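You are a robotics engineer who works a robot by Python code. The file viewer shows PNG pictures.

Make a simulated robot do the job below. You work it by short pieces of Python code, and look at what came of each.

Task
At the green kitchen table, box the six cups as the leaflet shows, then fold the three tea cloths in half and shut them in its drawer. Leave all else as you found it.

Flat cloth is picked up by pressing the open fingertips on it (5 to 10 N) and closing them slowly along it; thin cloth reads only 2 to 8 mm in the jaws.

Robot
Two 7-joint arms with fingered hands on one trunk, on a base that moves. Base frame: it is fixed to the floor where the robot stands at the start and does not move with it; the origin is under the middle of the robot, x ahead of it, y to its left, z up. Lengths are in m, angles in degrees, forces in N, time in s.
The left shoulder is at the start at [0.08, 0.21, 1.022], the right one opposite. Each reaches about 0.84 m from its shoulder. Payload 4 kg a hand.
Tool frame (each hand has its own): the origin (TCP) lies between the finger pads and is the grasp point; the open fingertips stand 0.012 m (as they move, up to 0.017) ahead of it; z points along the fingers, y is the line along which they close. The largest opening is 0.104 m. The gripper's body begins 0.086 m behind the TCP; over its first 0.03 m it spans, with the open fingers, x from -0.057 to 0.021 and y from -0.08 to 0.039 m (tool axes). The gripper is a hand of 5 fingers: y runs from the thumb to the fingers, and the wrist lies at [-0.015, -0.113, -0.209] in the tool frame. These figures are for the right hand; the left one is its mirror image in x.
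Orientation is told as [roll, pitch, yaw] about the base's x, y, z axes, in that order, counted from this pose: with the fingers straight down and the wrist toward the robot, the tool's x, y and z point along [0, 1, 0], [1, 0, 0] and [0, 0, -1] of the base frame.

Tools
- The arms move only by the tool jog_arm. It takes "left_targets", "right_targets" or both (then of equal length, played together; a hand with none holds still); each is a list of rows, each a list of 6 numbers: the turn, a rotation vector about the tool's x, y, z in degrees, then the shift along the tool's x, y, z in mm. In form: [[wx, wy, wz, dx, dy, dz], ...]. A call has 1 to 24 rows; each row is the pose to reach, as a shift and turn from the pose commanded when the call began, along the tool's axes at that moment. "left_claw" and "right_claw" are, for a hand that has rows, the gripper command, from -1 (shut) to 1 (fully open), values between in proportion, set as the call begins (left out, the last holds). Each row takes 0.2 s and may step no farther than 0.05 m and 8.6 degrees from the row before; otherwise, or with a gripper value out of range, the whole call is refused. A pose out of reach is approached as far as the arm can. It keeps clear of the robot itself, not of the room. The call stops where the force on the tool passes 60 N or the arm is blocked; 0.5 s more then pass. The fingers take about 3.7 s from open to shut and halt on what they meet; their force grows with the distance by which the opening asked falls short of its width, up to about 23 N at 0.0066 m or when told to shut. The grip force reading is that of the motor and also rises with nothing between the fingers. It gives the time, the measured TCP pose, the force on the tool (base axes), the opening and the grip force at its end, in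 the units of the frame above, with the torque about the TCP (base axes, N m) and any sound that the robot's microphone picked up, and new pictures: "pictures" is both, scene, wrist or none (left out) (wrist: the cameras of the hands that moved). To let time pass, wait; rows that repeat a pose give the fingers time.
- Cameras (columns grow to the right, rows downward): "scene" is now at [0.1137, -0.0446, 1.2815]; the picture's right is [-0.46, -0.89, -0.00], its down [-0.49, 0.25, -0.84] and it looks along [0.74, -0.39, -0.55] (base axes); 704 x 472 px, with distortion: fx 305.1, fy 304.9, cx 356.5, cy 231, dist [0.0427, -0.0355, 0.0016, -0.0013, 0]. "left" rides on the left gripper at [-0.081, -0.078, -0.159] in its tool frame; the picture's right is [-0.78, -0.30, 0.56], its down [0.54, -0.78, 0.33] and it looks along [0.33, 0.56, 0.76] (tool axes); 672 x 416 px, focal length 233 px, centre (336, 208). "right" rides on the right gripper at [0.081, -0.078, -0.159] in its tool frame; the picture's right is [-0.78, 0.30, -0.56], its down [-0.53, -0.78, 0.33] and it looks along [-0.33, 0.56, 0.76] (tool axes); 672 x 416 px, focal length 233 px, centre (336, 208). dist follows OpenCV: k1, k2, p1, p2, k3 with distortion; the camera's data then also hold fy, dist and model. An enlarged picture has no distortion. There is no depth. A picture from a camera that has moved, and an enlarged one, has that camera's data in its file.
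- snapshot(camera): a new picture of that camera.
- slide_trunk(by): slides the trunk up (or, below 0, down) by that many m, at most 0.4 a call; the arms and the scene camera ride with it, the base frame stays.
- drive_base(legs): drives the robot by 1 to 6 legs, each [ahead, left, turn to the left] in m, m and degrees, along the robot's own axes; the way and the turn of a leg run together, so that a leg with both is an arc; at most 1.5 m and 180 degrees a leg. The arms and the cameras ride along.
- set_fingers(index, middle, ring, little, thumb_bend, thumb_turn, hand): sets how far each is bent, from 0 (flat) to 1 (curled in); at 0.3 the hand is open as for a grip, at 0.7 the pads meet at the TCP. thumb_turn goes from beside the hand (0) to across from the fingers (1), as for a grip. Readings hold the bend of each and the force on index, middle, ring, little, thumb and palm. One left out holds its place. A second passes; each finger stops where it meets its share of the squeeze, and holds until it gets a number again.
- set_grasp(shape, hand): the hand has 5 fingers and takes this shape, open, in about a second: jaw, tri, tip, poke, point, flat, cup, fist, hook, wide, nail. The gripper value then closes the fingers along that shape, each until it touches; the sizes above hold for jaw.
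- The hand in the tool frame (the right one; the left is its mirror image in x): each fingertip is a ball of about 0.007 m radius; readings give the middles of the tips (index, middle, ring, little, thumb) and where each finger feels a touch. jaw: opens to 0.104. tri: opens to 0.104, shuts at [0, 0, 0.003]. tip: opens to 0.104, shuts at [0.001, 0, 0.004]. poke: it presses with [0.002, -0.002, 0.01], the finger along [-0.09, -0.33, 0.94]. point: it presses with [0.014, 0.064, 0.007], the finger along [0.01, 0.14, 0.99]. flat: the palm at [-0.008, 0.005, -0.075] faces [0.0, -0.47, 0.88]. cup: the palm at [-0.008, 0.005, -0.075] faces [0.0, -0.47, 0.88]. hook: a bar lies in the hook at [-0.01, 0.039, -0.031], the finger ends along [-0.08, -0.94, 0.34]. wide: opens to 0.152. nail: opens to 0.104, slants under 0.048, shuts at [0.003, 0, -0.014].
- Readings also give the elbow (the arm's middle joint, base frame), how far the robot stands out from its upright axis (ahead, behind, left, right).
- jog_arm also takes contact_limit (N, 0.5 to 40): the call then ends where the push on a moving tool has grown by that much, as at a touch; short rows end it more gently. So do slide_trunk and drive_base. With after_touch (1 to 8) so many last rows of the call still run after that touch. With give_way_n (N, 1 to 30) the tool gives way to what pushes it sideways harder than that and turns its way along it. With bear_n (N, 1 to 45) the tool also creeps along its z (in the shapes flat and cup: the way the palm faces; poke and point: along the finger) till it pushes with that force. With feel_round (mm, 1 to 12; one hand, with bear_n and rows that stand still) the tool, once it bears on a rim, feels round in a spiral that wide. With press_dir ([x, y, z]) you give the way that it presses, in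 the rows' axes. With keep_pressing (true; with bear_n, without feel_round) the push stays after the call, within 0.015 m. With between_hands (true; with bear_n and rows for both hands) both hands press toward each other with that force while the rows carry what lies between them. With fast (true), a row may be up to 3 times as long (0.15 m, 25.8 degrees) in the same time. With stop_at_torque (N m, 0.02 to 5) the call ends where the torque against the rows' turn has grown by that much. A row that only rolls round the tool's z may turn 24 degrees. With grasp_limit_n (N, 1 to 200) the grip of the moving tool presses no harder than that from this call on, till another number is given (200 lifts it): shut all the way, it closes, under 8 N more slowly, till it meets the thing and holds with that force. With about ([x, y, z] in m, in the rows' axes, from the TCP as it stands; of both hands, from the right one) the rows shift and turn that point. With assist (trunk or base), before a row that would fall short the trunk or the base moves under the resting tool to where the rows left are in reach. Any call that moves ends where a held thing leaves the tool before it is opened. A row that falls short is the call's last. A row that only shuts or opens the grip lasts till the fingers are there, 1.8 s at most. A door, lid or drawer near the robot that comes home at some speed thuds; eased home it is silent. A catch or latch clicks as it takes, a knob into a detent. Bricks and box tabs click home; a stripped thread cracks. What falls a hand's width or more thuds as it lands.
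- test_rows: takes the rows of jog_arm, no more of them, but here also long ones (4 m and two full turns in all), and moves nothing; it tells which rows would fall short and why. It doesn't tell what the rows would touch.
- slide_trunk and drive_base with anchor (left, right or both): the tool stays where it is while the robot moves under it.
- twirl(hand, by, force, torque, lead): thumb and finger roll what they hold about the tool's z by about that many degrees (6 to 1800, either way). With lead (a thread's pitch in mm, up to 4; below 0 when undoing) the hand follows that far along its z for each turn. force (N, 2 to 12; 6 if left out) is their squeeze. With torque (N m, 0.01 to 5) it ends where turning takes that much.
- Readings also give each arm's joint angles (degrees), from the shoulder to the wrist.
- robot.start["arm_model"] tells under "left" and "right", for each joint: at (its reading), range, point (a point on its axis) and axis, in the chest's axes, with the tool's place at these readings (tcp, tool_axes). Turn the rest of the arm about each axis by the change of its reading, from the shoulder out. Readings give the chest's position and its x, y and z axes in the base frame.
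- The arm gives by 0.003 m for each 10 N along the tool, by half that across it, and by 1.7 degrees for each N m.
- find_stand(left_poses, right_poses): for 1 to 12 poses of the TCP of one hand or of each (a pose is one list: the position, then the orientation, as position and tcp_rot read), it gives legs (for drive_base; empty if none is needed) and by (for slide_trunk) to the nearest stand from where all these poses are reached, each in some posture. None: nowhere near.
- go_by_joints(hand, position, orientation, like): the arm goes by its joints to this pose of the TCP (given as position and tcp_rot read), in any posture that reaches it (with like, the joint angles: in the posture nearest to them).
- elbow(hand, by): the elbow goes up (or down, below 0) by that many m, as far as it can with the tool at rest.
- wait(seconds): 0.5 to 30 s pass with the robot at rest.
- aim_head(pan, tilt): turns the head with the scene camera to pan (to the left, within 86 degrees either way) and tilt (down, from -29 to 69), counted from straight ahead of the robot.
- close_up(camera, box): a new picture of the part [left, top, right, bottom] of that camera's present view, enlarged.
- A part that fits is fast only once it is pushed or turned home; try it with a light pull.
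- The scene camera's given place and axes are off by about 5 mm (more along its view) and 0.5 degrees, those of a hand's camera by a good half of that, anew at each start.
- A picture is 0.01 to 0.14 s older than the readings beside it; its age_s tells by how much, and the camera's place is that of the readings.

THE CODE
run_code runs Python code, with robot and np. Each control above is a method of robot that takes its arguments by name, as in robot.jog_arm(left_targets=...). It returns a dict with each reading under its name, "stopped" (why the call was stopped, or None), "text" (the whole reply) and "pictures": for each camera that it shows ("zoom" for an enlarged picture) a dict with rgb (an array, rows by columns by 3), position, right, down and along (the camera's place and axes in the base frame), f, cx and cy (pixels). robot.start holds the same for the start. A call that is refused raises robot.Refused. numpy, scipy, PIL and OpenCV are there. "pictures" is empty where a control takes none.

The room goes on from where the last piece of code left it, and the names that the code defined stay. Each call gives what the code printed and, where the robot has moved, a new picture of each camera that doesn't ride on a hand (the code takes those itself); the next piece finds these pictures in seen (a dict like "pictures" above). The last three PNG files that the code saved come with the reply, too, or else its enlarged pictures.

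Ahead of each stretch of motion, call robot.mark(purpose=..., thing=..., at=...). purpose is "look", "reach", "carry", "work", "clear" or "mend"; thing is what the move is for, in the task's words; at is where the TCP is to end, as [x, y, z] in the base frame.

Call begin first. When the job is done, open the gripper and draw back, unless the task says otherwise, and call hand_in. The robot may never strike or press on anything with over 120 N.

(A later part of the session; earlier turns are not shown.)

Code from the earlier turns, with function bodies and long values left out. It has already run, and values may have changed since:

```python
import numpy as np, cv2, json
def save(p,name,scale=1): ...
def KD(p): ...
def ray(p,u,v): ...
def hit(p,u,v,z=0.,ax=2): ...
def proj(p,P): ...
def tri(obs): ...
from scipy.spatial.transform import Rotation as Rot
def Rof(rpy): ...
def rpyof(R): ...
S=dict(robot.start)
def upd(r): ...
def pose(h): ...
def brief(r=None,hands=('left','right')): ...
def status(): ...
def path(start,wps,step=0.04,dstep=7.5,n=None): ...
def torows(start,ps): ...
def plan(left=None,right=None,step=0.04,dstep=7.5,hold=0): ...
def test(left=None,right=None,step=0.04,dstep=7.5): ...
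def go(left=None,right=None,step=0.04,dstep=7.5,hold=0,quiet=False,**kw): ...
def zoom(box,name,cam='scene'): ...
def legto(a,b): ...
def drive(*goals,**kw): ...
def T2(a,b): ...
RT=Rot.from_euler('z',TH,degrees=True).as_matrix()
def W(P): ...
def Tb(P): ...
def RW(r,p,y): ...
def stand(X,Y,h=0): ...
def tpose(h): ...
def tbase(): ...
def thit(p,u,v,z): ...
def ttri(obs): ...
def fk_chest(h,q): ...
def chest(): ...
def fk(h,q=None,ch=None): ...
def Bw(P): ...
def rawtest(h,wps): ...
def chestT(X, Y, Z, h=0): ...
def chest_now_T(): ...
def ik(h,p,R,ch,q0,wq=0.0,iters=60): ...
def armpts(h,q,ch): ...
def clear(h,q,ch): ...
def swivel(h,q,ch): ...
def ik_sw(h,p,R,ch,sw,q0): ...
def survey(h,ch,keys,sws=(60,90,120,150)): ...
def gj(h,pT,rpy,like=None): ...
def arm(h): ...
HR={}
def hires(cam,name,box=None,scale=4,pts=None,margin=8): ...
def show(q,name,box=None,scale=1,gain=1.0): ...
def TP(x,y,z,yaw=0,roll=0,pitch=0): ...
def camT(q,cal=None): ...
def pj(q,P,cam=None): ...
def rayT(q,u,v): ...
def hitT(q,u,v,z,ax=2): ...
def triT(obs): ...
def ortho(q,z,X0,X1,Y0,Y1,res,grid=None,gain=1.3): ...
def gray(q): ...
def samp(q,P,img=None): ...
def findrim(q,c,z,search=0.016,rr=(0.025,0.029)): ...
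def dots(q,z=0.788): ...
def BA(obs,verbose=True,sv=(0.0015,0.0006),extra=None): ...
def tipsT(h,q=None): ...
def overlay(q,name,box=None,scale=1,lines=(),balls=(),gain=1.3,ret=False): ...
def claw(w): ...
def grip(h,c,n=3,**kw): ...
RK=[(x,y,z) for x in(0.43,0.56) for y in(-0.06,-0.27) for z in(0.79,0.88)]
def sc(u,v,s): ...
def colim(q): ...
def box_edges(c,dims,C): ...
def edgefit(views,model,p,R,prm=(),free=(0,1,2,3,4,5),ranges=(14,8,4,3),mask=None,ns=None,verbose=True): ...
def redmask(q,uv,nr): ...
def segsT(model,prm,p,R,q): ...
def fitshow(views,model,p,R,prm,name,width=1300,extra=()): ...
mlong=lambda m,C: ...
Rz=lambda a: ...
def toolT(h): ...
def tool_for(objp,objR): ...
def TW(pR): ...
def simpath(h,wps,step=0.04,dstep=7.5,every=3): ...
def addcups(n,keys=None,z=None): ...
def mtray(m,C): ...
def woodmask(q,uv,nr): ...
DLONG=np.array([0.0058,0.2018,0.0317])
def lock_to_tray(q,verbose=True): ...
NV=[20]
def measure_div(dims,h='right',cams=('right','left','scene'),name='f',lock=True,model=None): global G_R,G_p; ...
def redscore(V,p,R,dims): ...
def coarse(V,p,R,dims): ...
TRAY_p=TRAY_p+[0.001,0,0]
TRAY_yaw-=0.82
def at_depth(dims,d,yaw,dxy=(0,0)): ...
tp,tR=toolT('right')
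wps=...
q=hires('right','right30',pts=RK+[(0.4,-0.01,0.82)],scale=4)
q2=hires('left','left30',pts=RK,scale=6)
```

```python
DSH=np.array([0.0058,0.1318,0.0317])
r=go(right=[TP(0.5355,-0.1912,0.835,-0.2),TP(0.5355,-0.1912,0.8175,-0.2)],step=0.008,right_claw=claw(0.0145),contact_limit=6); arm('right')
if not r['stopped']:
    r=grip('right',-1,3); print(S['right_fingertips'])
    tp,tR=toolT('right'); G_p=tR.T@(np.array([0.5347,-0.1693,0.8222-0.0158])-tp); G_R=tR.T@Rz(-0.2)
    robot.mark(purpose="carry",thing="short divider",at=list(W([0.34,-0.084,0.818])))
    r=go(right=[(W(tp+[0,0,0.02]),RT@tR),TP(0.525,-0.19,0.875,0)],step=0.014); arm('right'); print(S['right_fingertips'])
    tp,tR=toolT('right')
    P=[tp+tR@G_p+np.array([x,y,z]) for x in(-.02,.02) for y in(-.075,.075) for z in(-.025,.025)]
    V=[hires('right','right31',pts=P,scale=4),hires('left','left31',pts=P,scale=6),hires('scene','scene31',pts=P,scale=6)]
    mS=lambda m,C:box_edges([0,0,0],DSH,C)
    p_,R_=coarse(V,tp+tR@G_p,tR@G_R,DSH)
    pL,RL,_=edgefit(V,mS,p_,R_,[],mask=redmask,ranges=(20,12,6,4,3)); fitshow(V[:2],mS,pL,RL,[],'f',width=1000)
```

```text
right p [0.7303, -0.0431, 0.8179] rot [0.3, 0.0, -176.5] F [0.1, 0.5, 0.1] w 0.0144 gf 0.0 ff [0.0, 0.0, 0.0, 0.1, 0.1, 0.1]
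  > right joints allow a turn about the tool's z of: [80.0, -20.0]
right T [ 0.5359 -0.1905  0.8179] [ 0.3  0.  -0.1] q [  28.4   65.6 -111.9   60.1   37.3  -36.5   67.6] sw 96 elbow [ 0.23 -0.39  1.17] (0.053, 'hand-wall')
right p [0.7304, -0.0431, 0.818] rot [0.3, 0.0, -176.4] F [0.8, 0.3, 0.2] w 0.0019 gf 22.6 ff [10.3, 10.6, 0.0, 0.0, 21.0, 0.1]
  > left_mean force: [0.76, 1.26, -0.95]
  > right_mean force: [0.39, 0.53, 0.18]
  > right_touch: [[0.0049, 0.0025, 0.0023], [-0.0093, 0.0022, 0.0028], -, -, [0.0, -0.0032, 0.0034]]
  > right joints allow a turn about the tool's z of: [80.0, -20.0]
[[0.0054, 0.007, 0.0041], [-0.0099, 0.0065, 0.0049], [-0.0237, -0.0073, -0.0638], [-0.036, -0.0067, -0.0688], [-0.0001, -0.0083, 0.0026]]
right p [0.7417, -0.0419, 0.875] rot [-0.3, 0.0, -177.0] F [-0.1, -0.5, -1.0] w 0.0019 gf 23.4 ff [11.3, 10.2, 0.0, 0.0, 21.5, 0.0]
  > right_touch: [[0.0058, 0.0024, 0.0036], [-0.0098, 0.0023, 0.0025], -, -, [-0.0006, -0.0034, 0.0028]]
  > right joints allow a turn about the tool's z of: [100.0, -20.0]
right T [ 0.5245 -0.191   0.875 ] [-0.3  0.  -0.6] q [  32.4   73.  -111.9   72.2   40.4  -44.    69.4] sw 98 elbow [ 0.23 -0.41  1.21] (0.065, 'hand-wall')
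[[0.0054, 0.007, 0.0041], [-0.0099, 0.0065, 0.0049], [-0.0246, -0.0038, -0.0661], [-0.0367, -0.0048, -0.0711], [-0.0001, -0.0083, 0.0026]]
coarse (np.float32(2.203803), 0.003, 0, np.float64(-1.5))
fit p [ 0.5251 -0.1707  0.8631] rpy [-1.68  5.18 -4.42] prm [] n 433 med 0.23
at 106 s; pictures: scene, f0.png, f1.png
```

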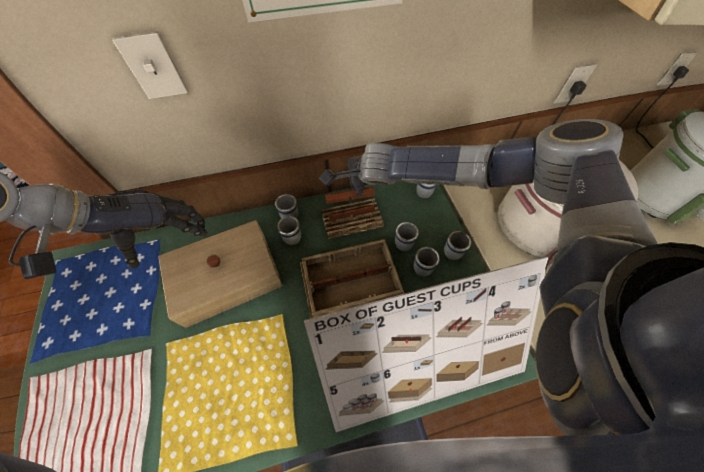

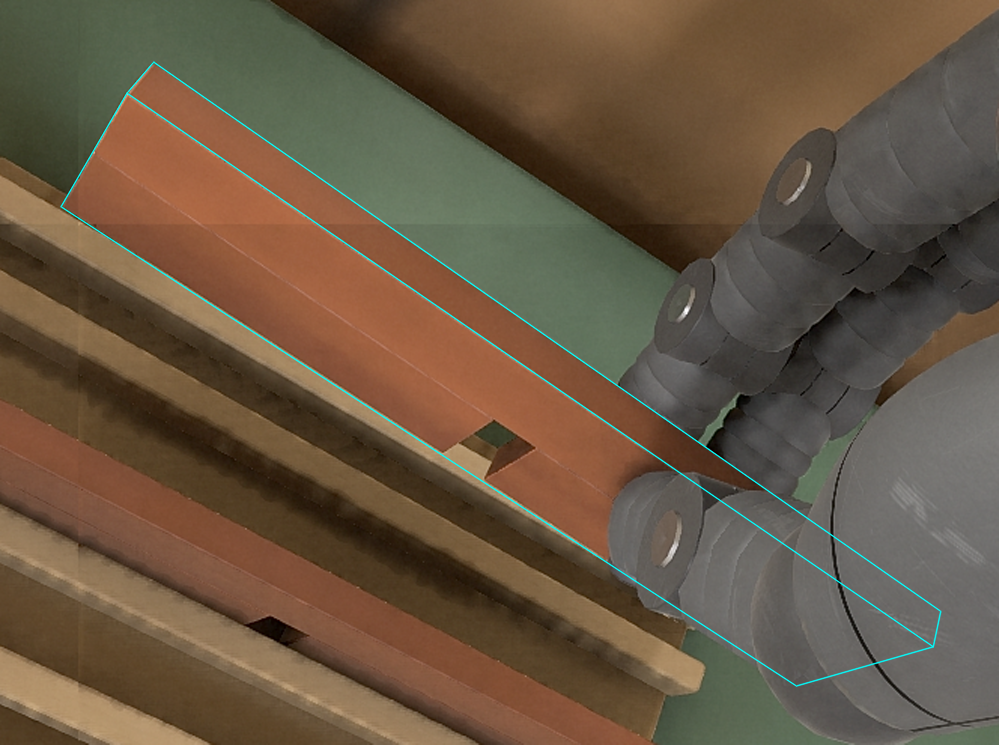

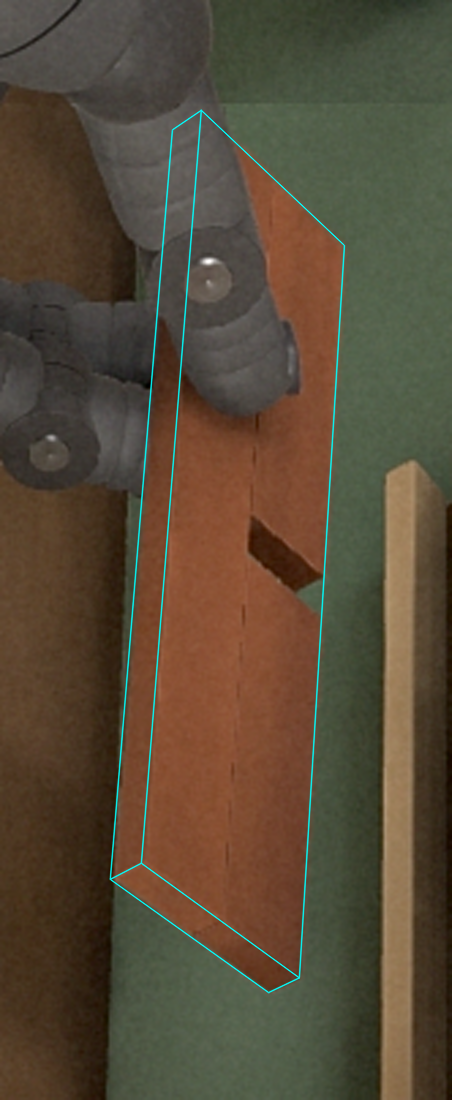

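```python
G_p=tR.T@(pL-tp); G_R=tR.T@RL
SL=-0.0347
tgt=at_depth(DSH,-0.004,90,(0,SL)); print(Tb(tgt[0]),rpyof(RT.T@tgt[1]))
wps=[TP(0.47,-0.18,0.91,25),TP(0.37,-0.158,0.90,80),at_depth(DSH,-0.025,90,(0,SL)),tgt]
print(simpath('right',wps+[at_depth(DSH,0.032,90,(0,SL))],every=4)); test(right=wps+[at_depth(DSH,0.032,90,(0,SL))])
```

```text
[ 0.3388 -0.1538  0.8523] [ 1.0346 -5.2769 93.3318]
3 [ 0.465 -0.179  0.91 ] [ 0.  0. 28.] [  41.   84. -120.   86.   58.  -27.   41.] e0.000 sw109 (0.112, 'hand-wall')
7 [ 0.414 -0.168  0.904] [ 0.  0. 56.] [  45.   85. -123.   87.  103.  -22.  -25.] e0.000 sw111 (0.104, 'cam-leaf')
11 [ 0.361 -0.157  0.893] [ 0. -1. 84.] [  50.   74. -114.   85.  113.  -43.  -66.] e0.000 sw96 (0.074, 'cam-leaf')
14 [ 0.339 -0.154  0.816] [ 1. -5. 93.] [  49.   61. -113.   72.  116.  -49.  -88.] e0.000 sw90 (0.03, 'fore-leaf')
(0.03, 'fore-leaf')
every row is in reach
at 106 s; pictures: scene
```

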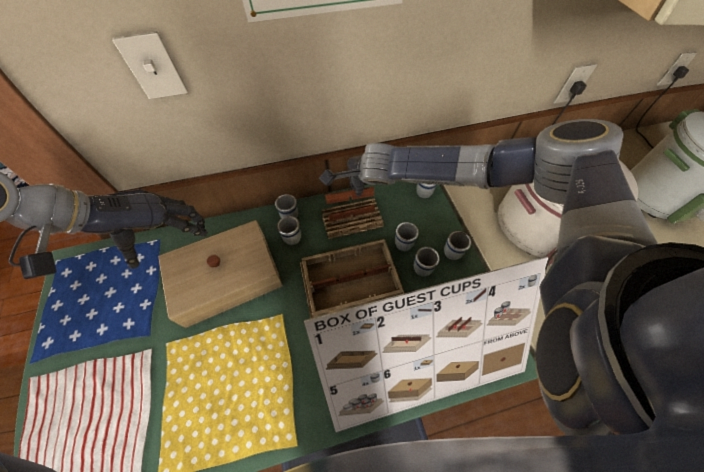

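```python
r=go(right=wps[:3],step=0.035); arm('right')
r=upd(robot.elbow(hand='right',by=0.07)); arm('right')
r=go(right=[tgt],step=0.008); arm('right'); print(S['right_fingertips'])
pL,RL=measure_div(DSH)
```

```text
right p [0.9295, -0.0672, 0.8727] rot [1.1, -5.2, -82.6] F [-1.0, -0.2, -0.9] w 0.0019 gf 23.3 ff [10.7, 10.8, 0.0, 0.0, 21.4, 0.0]
  > right_touch: [[0.0063, 0.0028, 0.0026], [-0.0105, 0.0027, 0.003], -, -, [-0.0007, -0.0027, 0.002]]
  > right joints allow a turn about the tool's z of: [30.0, -130.0]
right T [ 0.3386 -0.1541  0.8727] [ 1.1 -5.2 93.8] q [  51.5   67.1 -111.2   81.   115.2  -51.3  -80.6] sw 90 elbow [ 0.16 -0.47  1.18] (0.063, 'fore-leaf')
right T [ 0.3388 -0.1538  0.8734] [ 1.2 -5.1 93.7] q [  44.7   79.7 -125.4   81.3  139.7  -40.3  -91.9] sw 112 elbow [ 0.2  -0.46  1.25] (0.07, 'cam-leaf')
right p [0.9292, -0.0673, 0.852] rot [1.2, -5.2, -83.2] F [-0.5, -0.5, -0.1] w 0.0019 gf 23.0 ff [10.5, 11.2, 0.0, 0.0, 21.7, 0.0]
  > right_touch: [[0.0061, 0.0029, 0.0028], [-0.0102, 0.0015, 0.0028], -, -, [-0.0016, -0.0034, 0.0027]]
  > right joints allow a turn about the tool's z of: [60.0, -130.0]
right T [ 0.3389 -0.154   0.852 ] [ 1.2 -5.2 93.2] q [  45.4   74.6 -123.9   78.2  134.9  -41.   -91.4] sw 107 elbow [ 0.19 -0.46  1.22] (0.076, 'cam-leaf')
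[[0.0054, 0.007, 0.0041], [-0.0108, 0.0068, 0.0041], [-0.0246, -0.0038, -0.0661], [-0.0367, -0.0048, -0.0711], [-0.002, -0.0077, 0.0011]]
right tray seen at [ 0.2 -0.2  0.4] dyaw -0.02
left tray seen at [-0.   0.5  0.1] dyaw 0.02
scene tray seen at [-0.4 -0.   0.8] dyaw -0.01
fit p [ 0.3181 -0.1546  0.8411] rpy [ 0.33 -0.57 91.31] prm [] n 455 med 0.25
centre rel tray mm [ -0.01 -35.8   20.05] bottom above rim 4.2 rpy [ 0.33 -0.57 91.7 ]
at 111 s; pictures: scene, f0.png, f1.png
```

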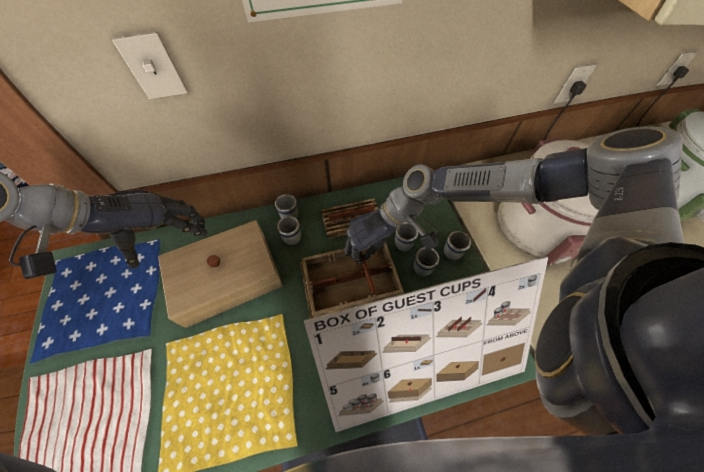

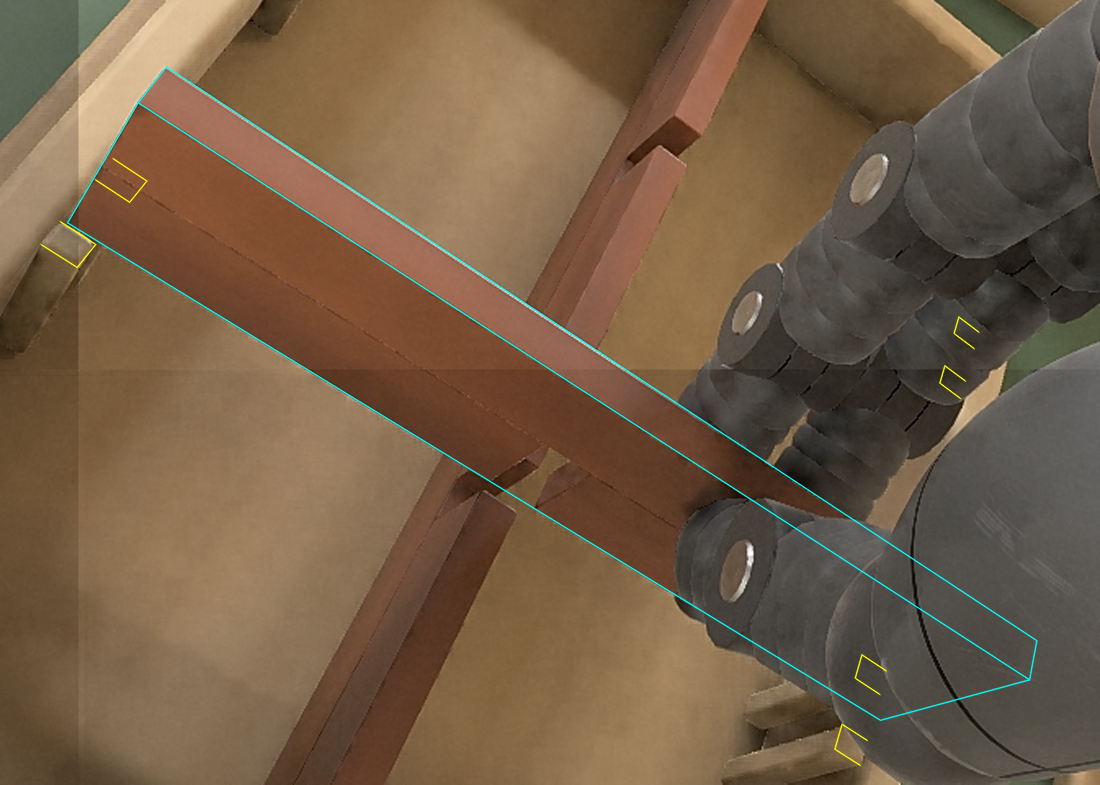

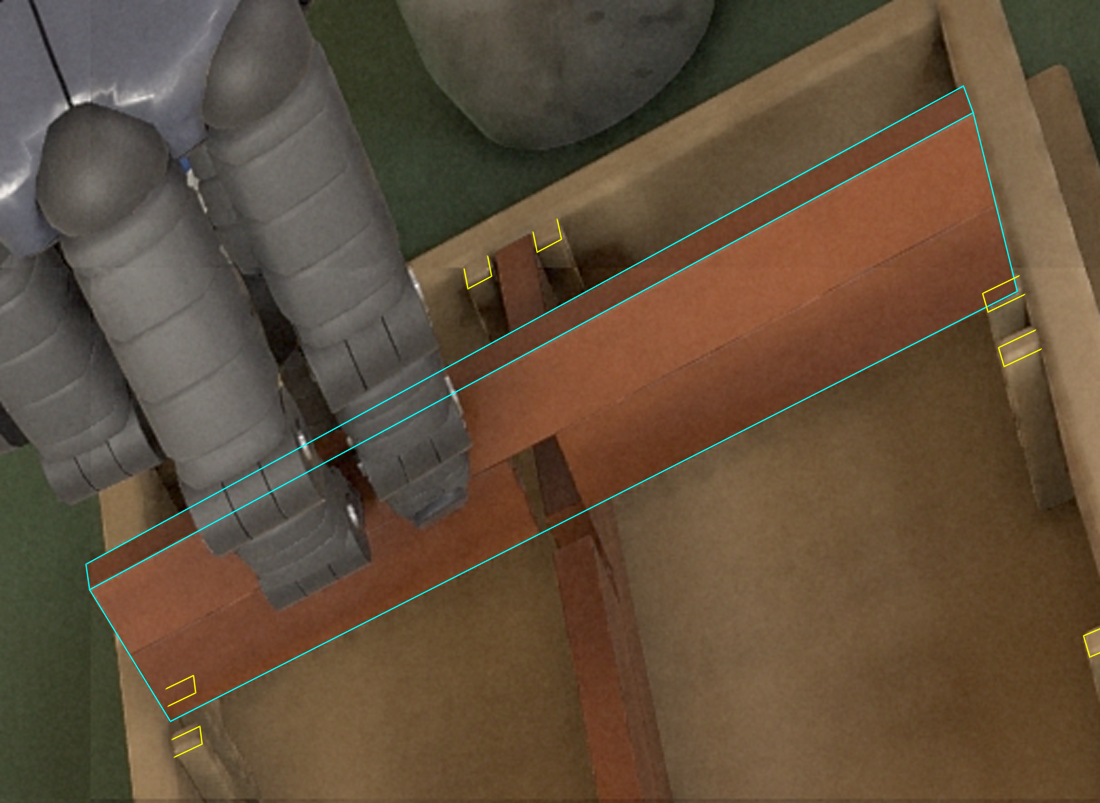

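```python
robot.mark(purpose="work",thing="short divider into its slots",at=list(W([0.339,-0.153,0.817])))
r=go(right=[at_depth(DSH,-0.0018,90,(0,SL))],step=0.0015,dstep=1); arm('right'); print(S['right_fingertips'])
pL,RL=measure_div(DSH)
```

```text
right p [0.9292, -0.0678, 0.8499] rot [0.8, -5.1, -85.0] F [-0.2, -0.8, -0.3] w 0.0019 gf 23.3 ff [10.5, 11.1, 0.1, 0.0, 21.6, 0.0]
  > right_touch: [[0.0067, 0.0028, 0.0027], [-0.0105, 0.0021, 0.0032], -, -, [-0.0017, -0.0037, 0.0029]]
  > right joints allow a turn about the tool's z of: [40.0, -130.0]
right T [ 0.3389 -0.1535  0.8499] [ 0.8 -5.1 91.4] q [  45.9   74.4 -124.5   79.2  134.3  -38.8  -90.1] sw 108 elbow [ 0.19 -0.46  1.22] (0.074, 'cam-leaf')
[[0.0054, 0.007, 0.0041], [-0.0108, 0.0068, 0.0041], [-0.0246, -0.0038, -0.0661], [-0.0367, -0.0048, -0.0711], [-0.002, -0.0077, 0.0011]]
right tray seen at [-0.  -0.4  0.4] dyaw -0.07
left tray seen at [-0.1  0.3  0.1] dyaw 0.03
scene tray seen at [-0.4 -0.   0.8] dyaw -0.01
fit p [ 0.3183 -0.1534  0.8388] rpy [-0.02 -0.42 89.59] prm [] n 453 med 0.25
centre rel tray mm [  0.17 -34.58  17.74] bottom above rim 1.9 rpy [-0.02 -0.42 89.98]
at 111 s; pictures: scene, f0.png, f1.png
```

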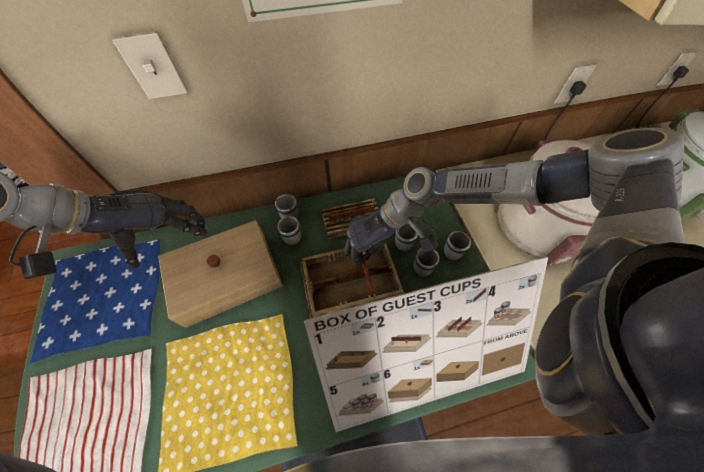

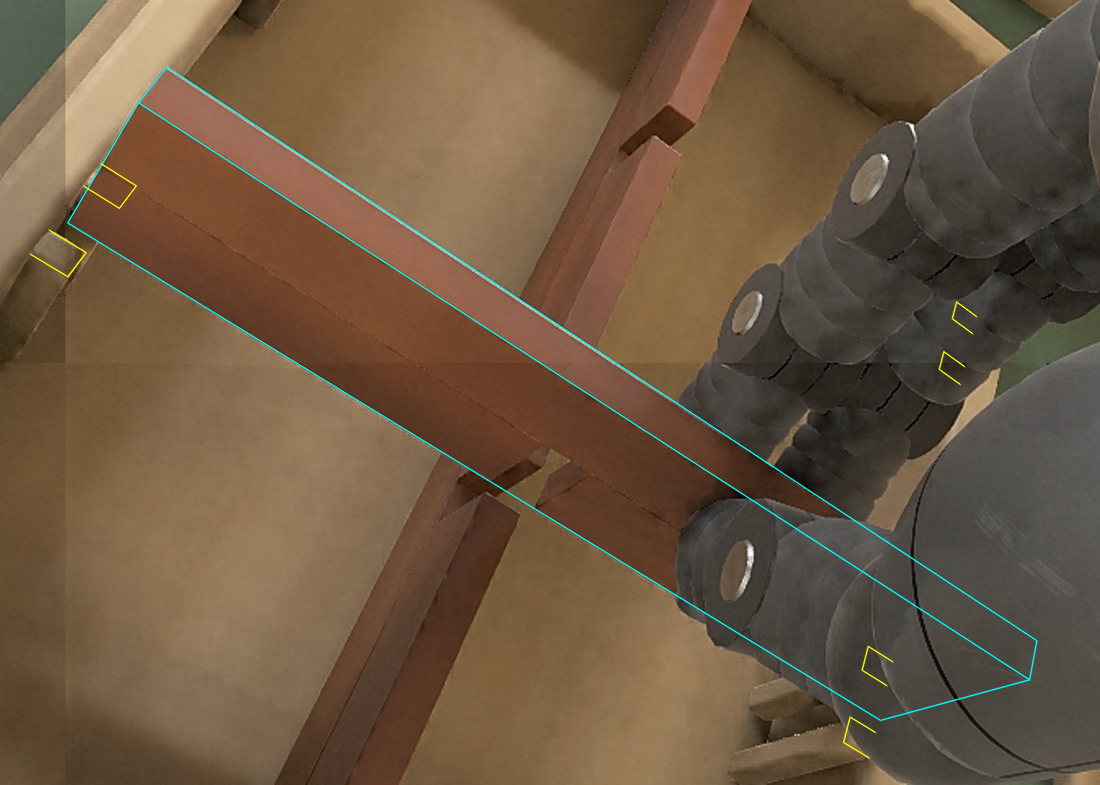

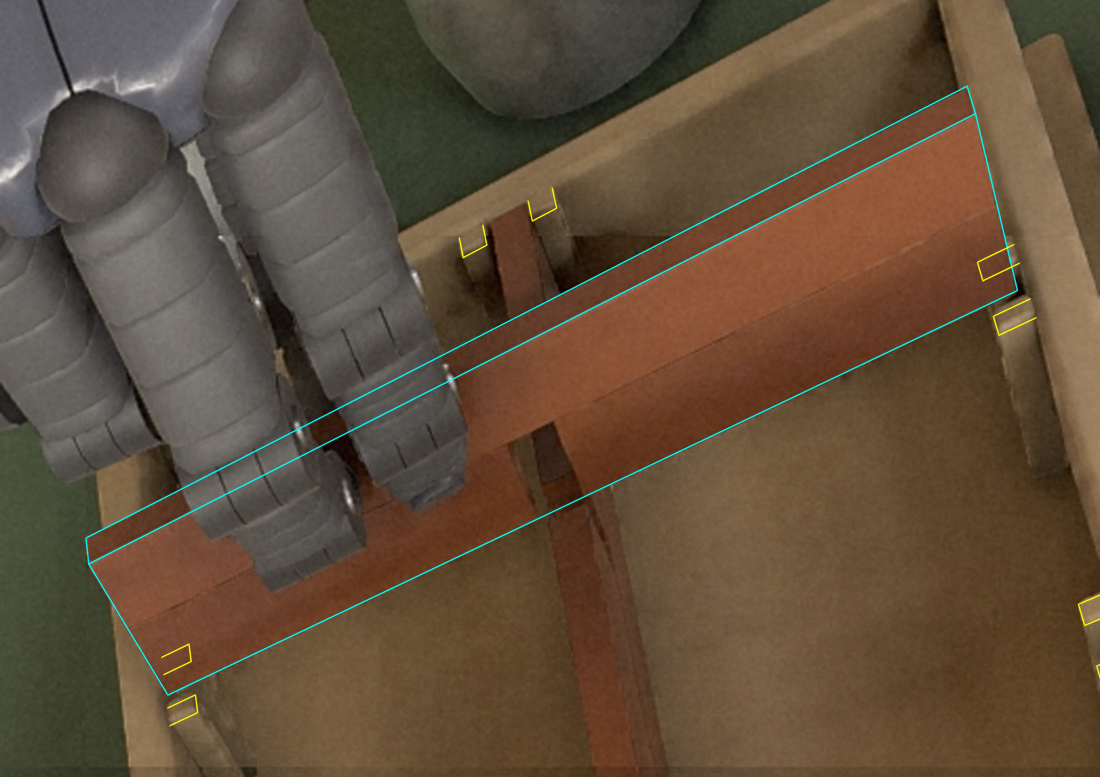

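```python
def straight(h,d,step=0.003,**kw):
    p,R=pose(h); return go(**{h:[(p+RT@np.array(d,float),R)]},step=step,**kw)
r=straight('right',[0,0,-0.008],0.002,contact_limit=5); arm('right')
pL,RL=measure_div(DSH)
e=Rot.from_matrix(RL).as_euler('xyz',degrees=True)
if abs(e[0])<1.5 and not r['stopped']:
    r=go(right=[at_depth(DSH,0.034,90,(0,SL))],step=0.003,contact_limit=6); arm('right')
    pL,RL=measure_div(DSH)
```

```text
right p [0.9291, -0.068, 0.843] rot [0.9, -5.1, -85.0] F [-0.7, 0.5, 2.1] w 0.0019 gf 22.5 ff [10.7, 11.0, 0.1, 0.0, 22.3, 0.0]
  > right_touch: [[0.0055, 0.0029, 0.0031], [-0.0096, 0.0025, 0.0031], -, -, [-0.0016, -0.0031, 0.0037]]
  > right joints allow a turn about the tool's z of: [40.0, -130.0]
right T [ 0.339  -0.1533  0.843 ] [ 0.9 -5.1 91.4] q [  45.7   73.2 -124.4   78.   133.9  -38.9  -90.6] sw 107 elbow [ 0.19 -0.46  1.22] (0.077, 'cam-leaf')
right tray seen at [ 0.1 -0.4  0. ] dyaw -0.01
left tray seen at [-0.1  0.3  0. ] dyaw 0.02
scene tray seen at [-0.4 -0.   0.8] dyaw -0.01
fit p [ 0.3181 -0.1536  0.8333] rpy [ 2.44  0.45 90.08] prm [] n 448 med 0.27
centre rel tray mm [  0.03 -34.76  12.19] bottom above rim -3.7 rpy [ 2.44  0.45 90.47]
at 112 s; pictures: scene, f0.png, f1.png
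```

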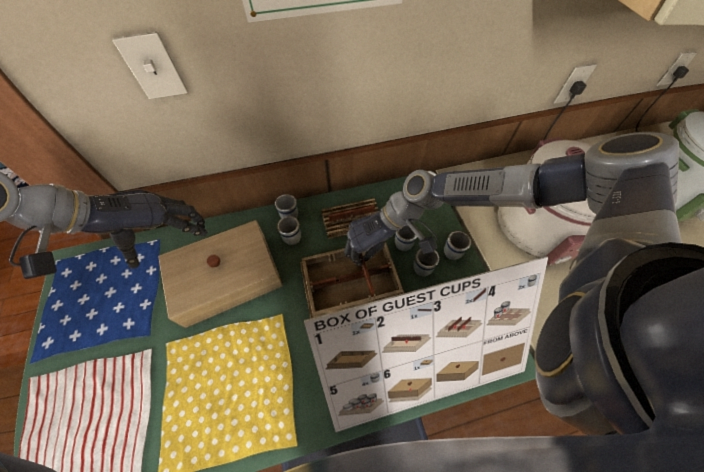

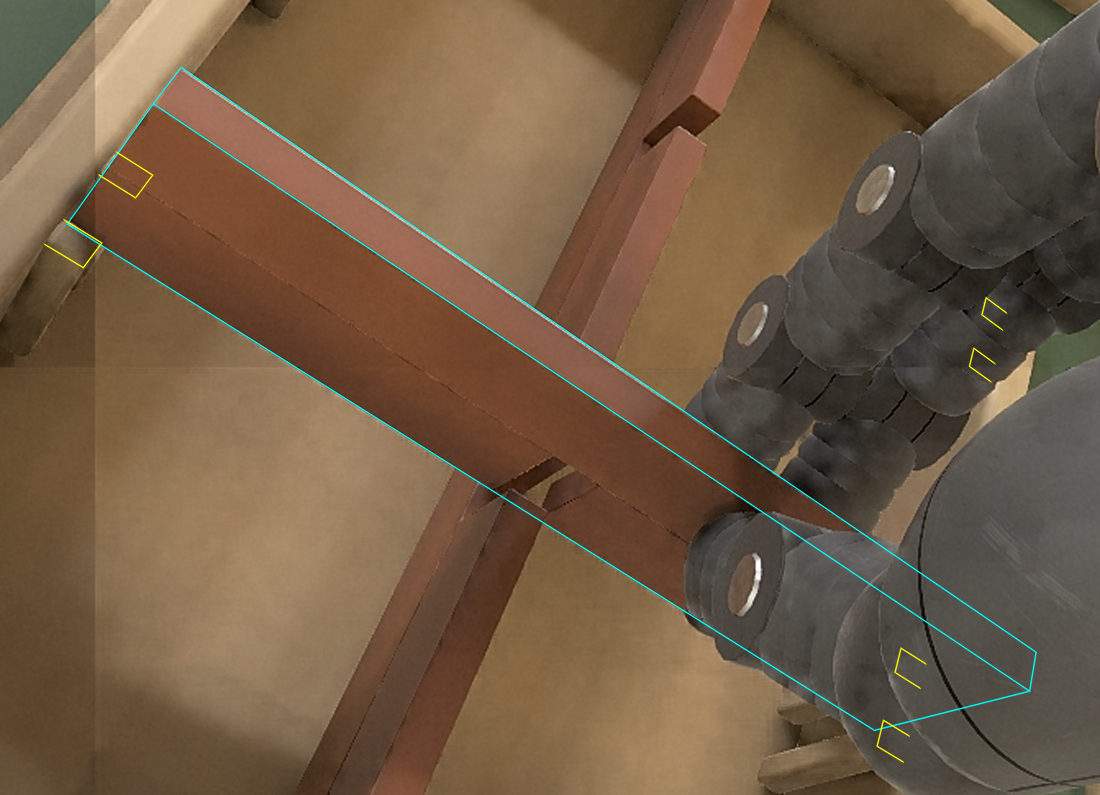

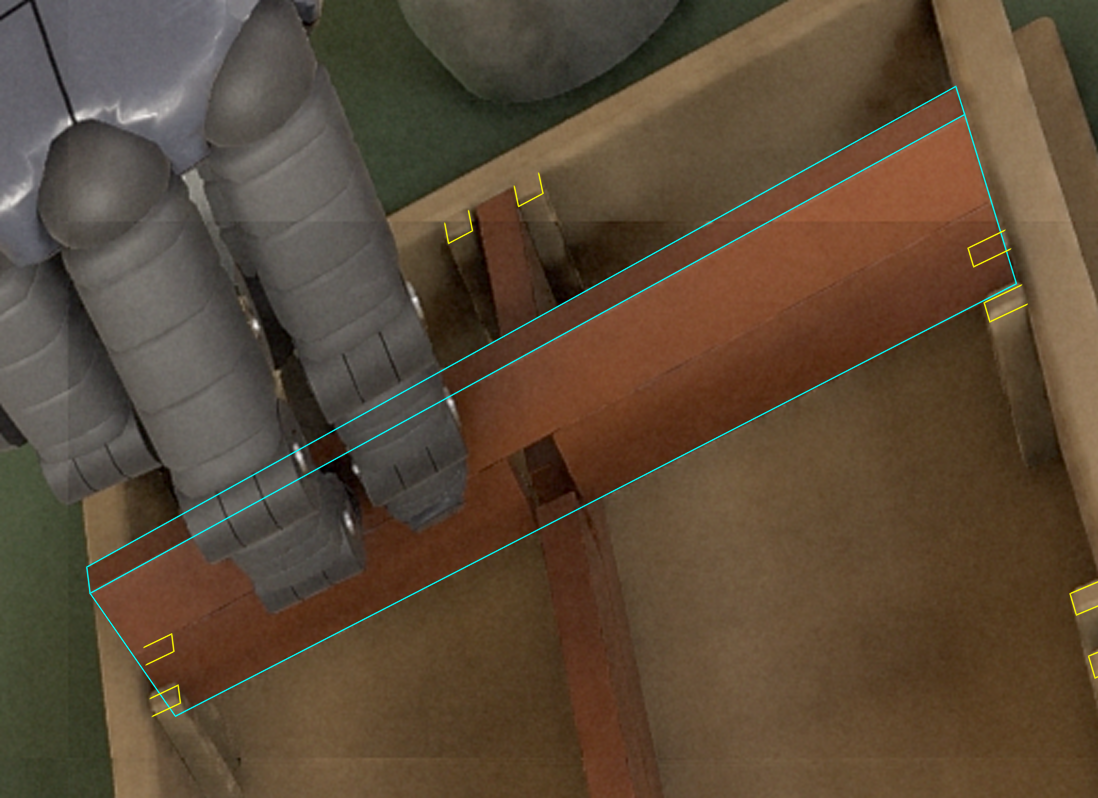

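```python
tp,tR=toolT('right')
r=go(right=[(W(tp+[0.0005,0.0005,0]),RT@Rz(-0.6)@tR),(W(tp+[0.0005,0.0005,-0.002]),RT@Rz(-0.6)@tR)],step=0.001,dstep=0.4,contact_limit=6); arm('right')
pL,RL=measure_div(DSH)
```

```text
right p [0.9289, -0.0685, 0.8407] rot [0.5, -4.9, -85.5] F [-0.7, 0.7, 3.0] w 0.0019 gf 23.4 ff [10.8, 10.8, 0.1, 0.1, 22.7, 0.0]
  > right_touch: [[0.0057, 0.0028, 0.0037], [-0.0109, 0.0036, 0.0027], -, -, [-0.0027, -0.0028, 0.0041]]
  > right joints allow a turn about the tool's z of: [40.0, -130.0]
right T [ 0.3393 -0.1529  0.8407] [ 0.5 -4.9 90.9] q [  45.8   73.  -124.7   78.3  133.5  -37.9  -90.2] sw 107 elbow [ 0.19 -0.46  1.21] (0.077, 'cam-leaf')
right tray seen at [ 0.  -0.4 -0.1] dyaw -0.02
left tray seen at [-0.2  0.4  0. ] dyaw 0.02
scene tray seen at [-0.4 -0.   0.7] dyaw -0.01
fit p [ 0.3184 -0.1532  0.8314] rpy [ 3.46  1.7  90.09] prm [] n 494 med 0.27
centre rel tray mm [  0.3  -34.43  10.3 ] bottom above rim -5.6 rpy [ 3.46  1.7  90.48]
at 114 s; pictures: scene, f0.png, f1.png
```

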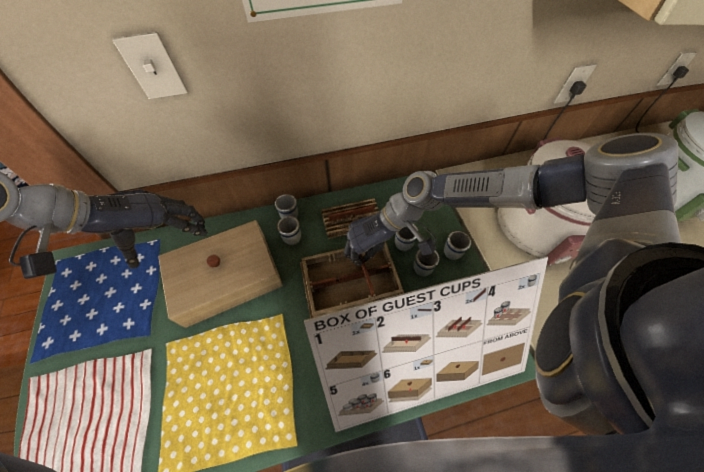

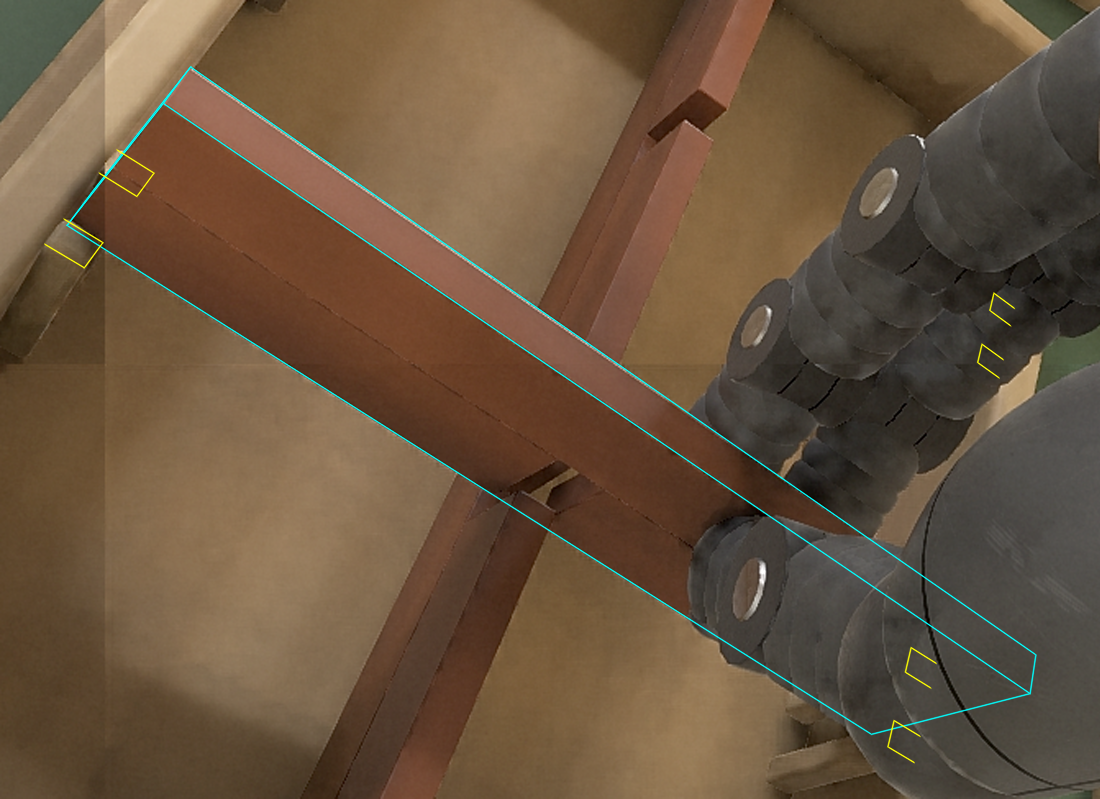

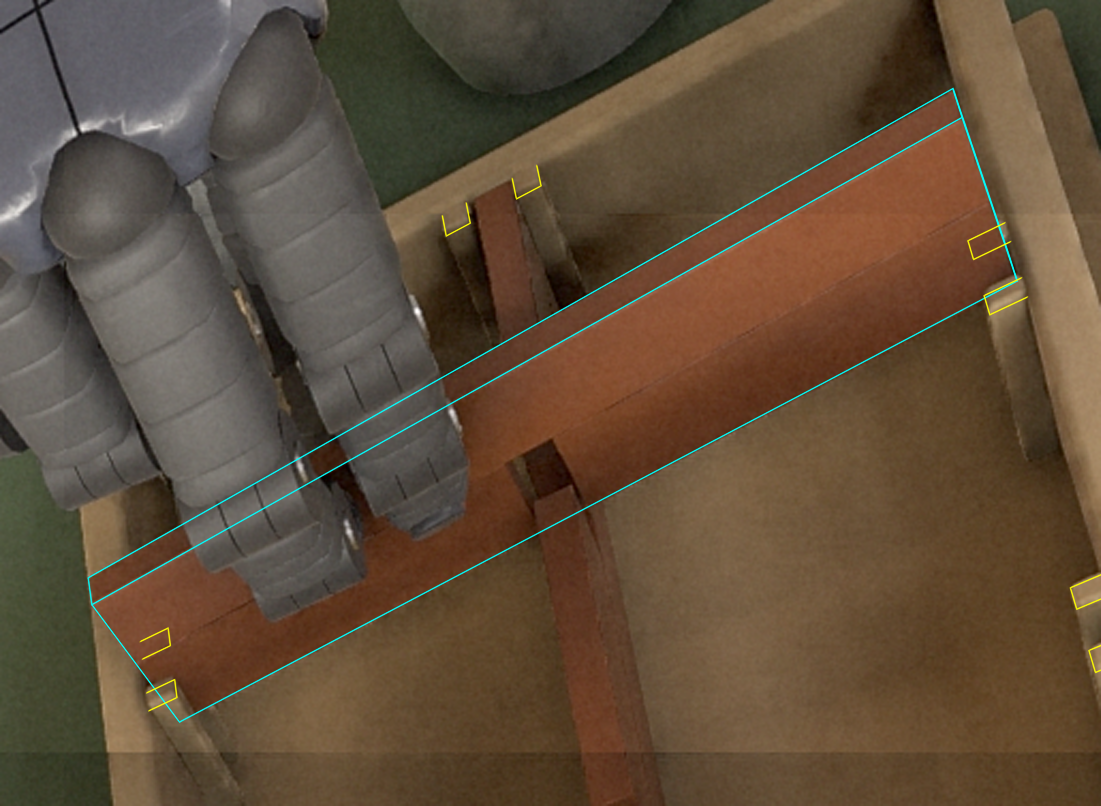

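```python
tp,tR=toolT('right')
r=go(right=[(W(tp+[0.0,0.0002,0.0055]),RT@Rz(-0.2)@tR)],step=0.003); arm('right')
pL,RL=measure_div(DSH)
def ends(p,R,dims):
    for s in(-1,1):
        c=Rz(-TRAY_yaw)@(p+R@np.array([0,s*dims[1]/2,-dims[2]/2])-TRAY_p); print('bottom end',(c*1000).round(2))
ends(pL,RL,DSH)
```

```text
right p [0.9289, -0.0688, 0.8454] rot [0.5, -4.9, -85.5] F [1.0, 0.0, -1.1] w 0.0019 gf 23.1 ff [10.4, 10.9, 0.0, 0.1, 21.8, 0.0]
  > right_touch: [[0.0068, 0.003, 0.0037], [-0.0101, 0.003, 0.0022], -, -, [-0.0019, -0.0031, 0.0023]]
  > right joints allow a turn about the tool's z of: [40.0, -130.0]
right T [ 0.3393 -0.1526  0.8454] [ 0.5 -4.9 90.9] q [  45.9   73.7 -124.5   79.1  133.3  -37.9  -89.5] sw 107 elbow [ 0.19 -0.46  1.22] (0.074, 'cam-leaf')
right tray seen at [ 0.1 -0.2  0.4] dyaw -0.03
left tray seen at [-0.1  0.3  0. ] dyaw 0.02
scene tray seen at [-0.4 -0.   0.7] dyaw -0.01
fit p [ 0.3188 -0.1529  0.8344] rpy [ 0.46  1.37 90.01] prm [] n 449 med 0.25
centre rel tray mm [  0.67 -34.1   13.32] bottom above rim -2.5 rpy [ 0.46  1.37 90.4 ]
bottom end [ 66.45 -34.04  -3.06]
bottom end [-65.35 -34.92  -1.99]
at 114 s; pictures: scene, f0.png, f1.png
```

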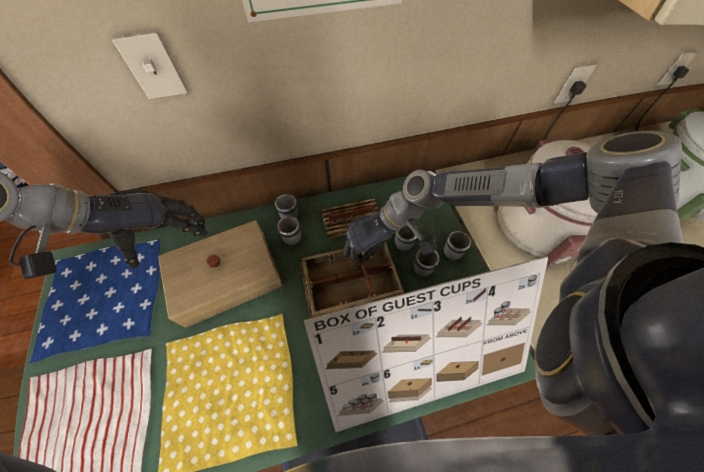

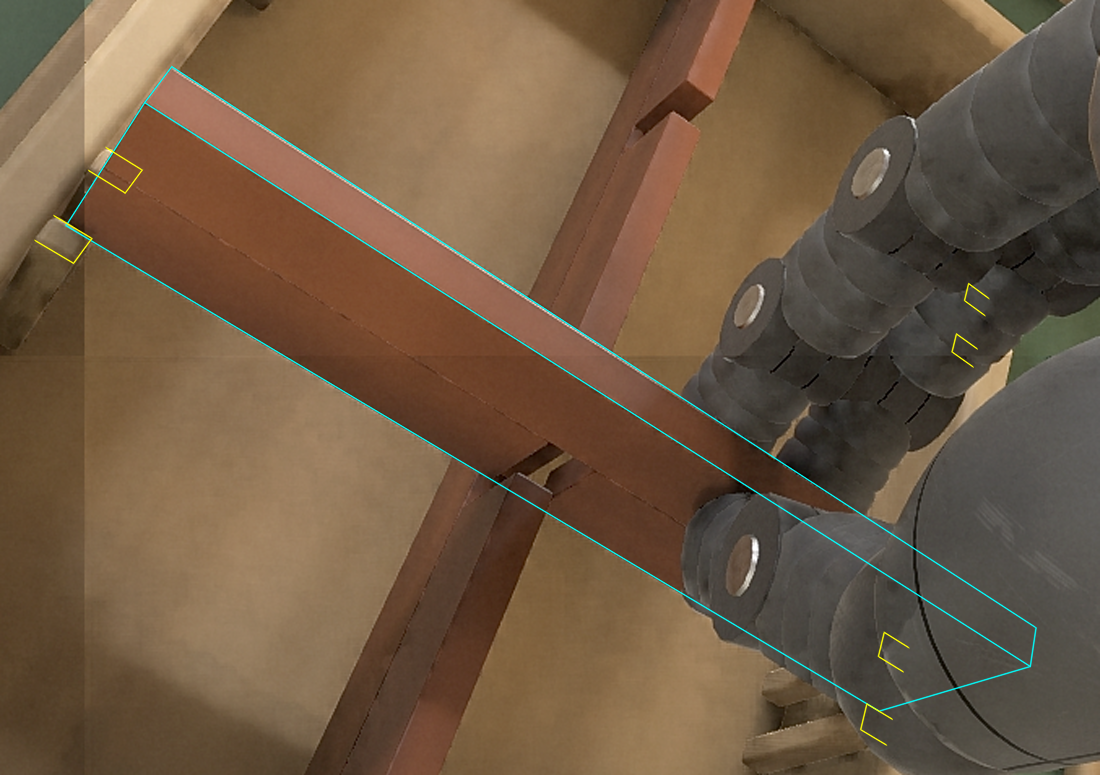

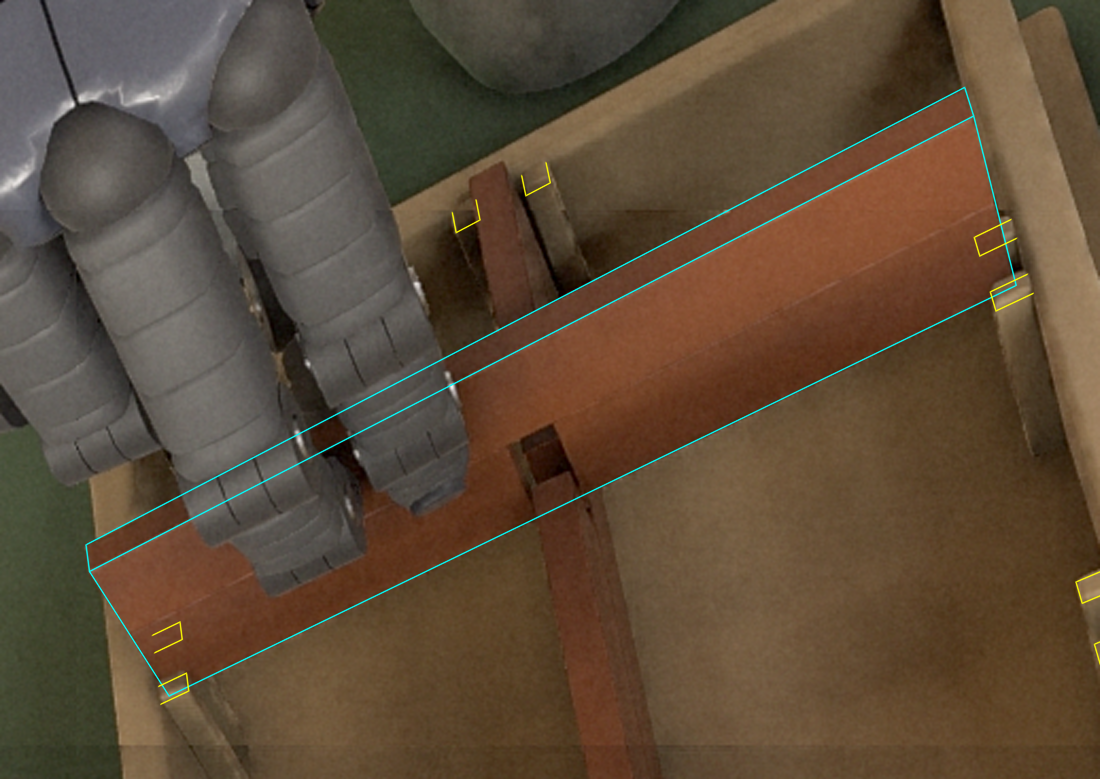

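```python
print(NV)
def mlong2(m,C):
    out=[]
    for y0,y1 in((-0.1009,-0.0385),(-0.031,0.031),(0.0385,0.1009)):
        out+=box_edges([0,(y0+y1)/2,0.008],[0.0058,y1-y0,0.0158],C)
    out=[s for s in out if not(abs(s[0][2]-s[1][2])<1e-6 and s[0][2]<0.002)]
    out+=[s for s in box_edges([0,0,0],DLONG,C) if s[0][2]<0 and s[1][2]<0]
    return out
for k in range(NV[0]-4,NV[0]+1):
    V=[HR[c+str(k)] for c in('right','left','scene')]
    a,b_,_=edgefit(V,mlong2,TRAY_p+[0,0,-0.014],Rz(TRAY_yaw),[],mask=redmask,ranges=(16,10,6,4,3),verbose=False)
    print(k,(Rz(-TRAY_yaw)@(a-TRAY_p)*1000).round(2),Rot.from_matrix(Rz(-TRAY_yaw)@b_).as_euler('xyz',degrees=True).round(2))
fitshow(V,mlong2,a,b_,[],'f',width=1200)
```

```text
[31]
27 [ -0.13   0.25 -14.89] [ 0.   -0.06 -0.28]
28 [ -0.11   0.14 -14.95] [-0.09 -0.05 -0.32]
29 [ -0.24   0.19 -14.86] [ 0.   -0.24 -0.23]
30 [ -0.21   0.33 -14.94] [ 0.05 -0.19 -0.2 ]
31 [  0.5    0.37 -12.67] [-1.44  0.05 -0.01]
at 114 s; pictures: f0.png, f1.png, f2.png
```

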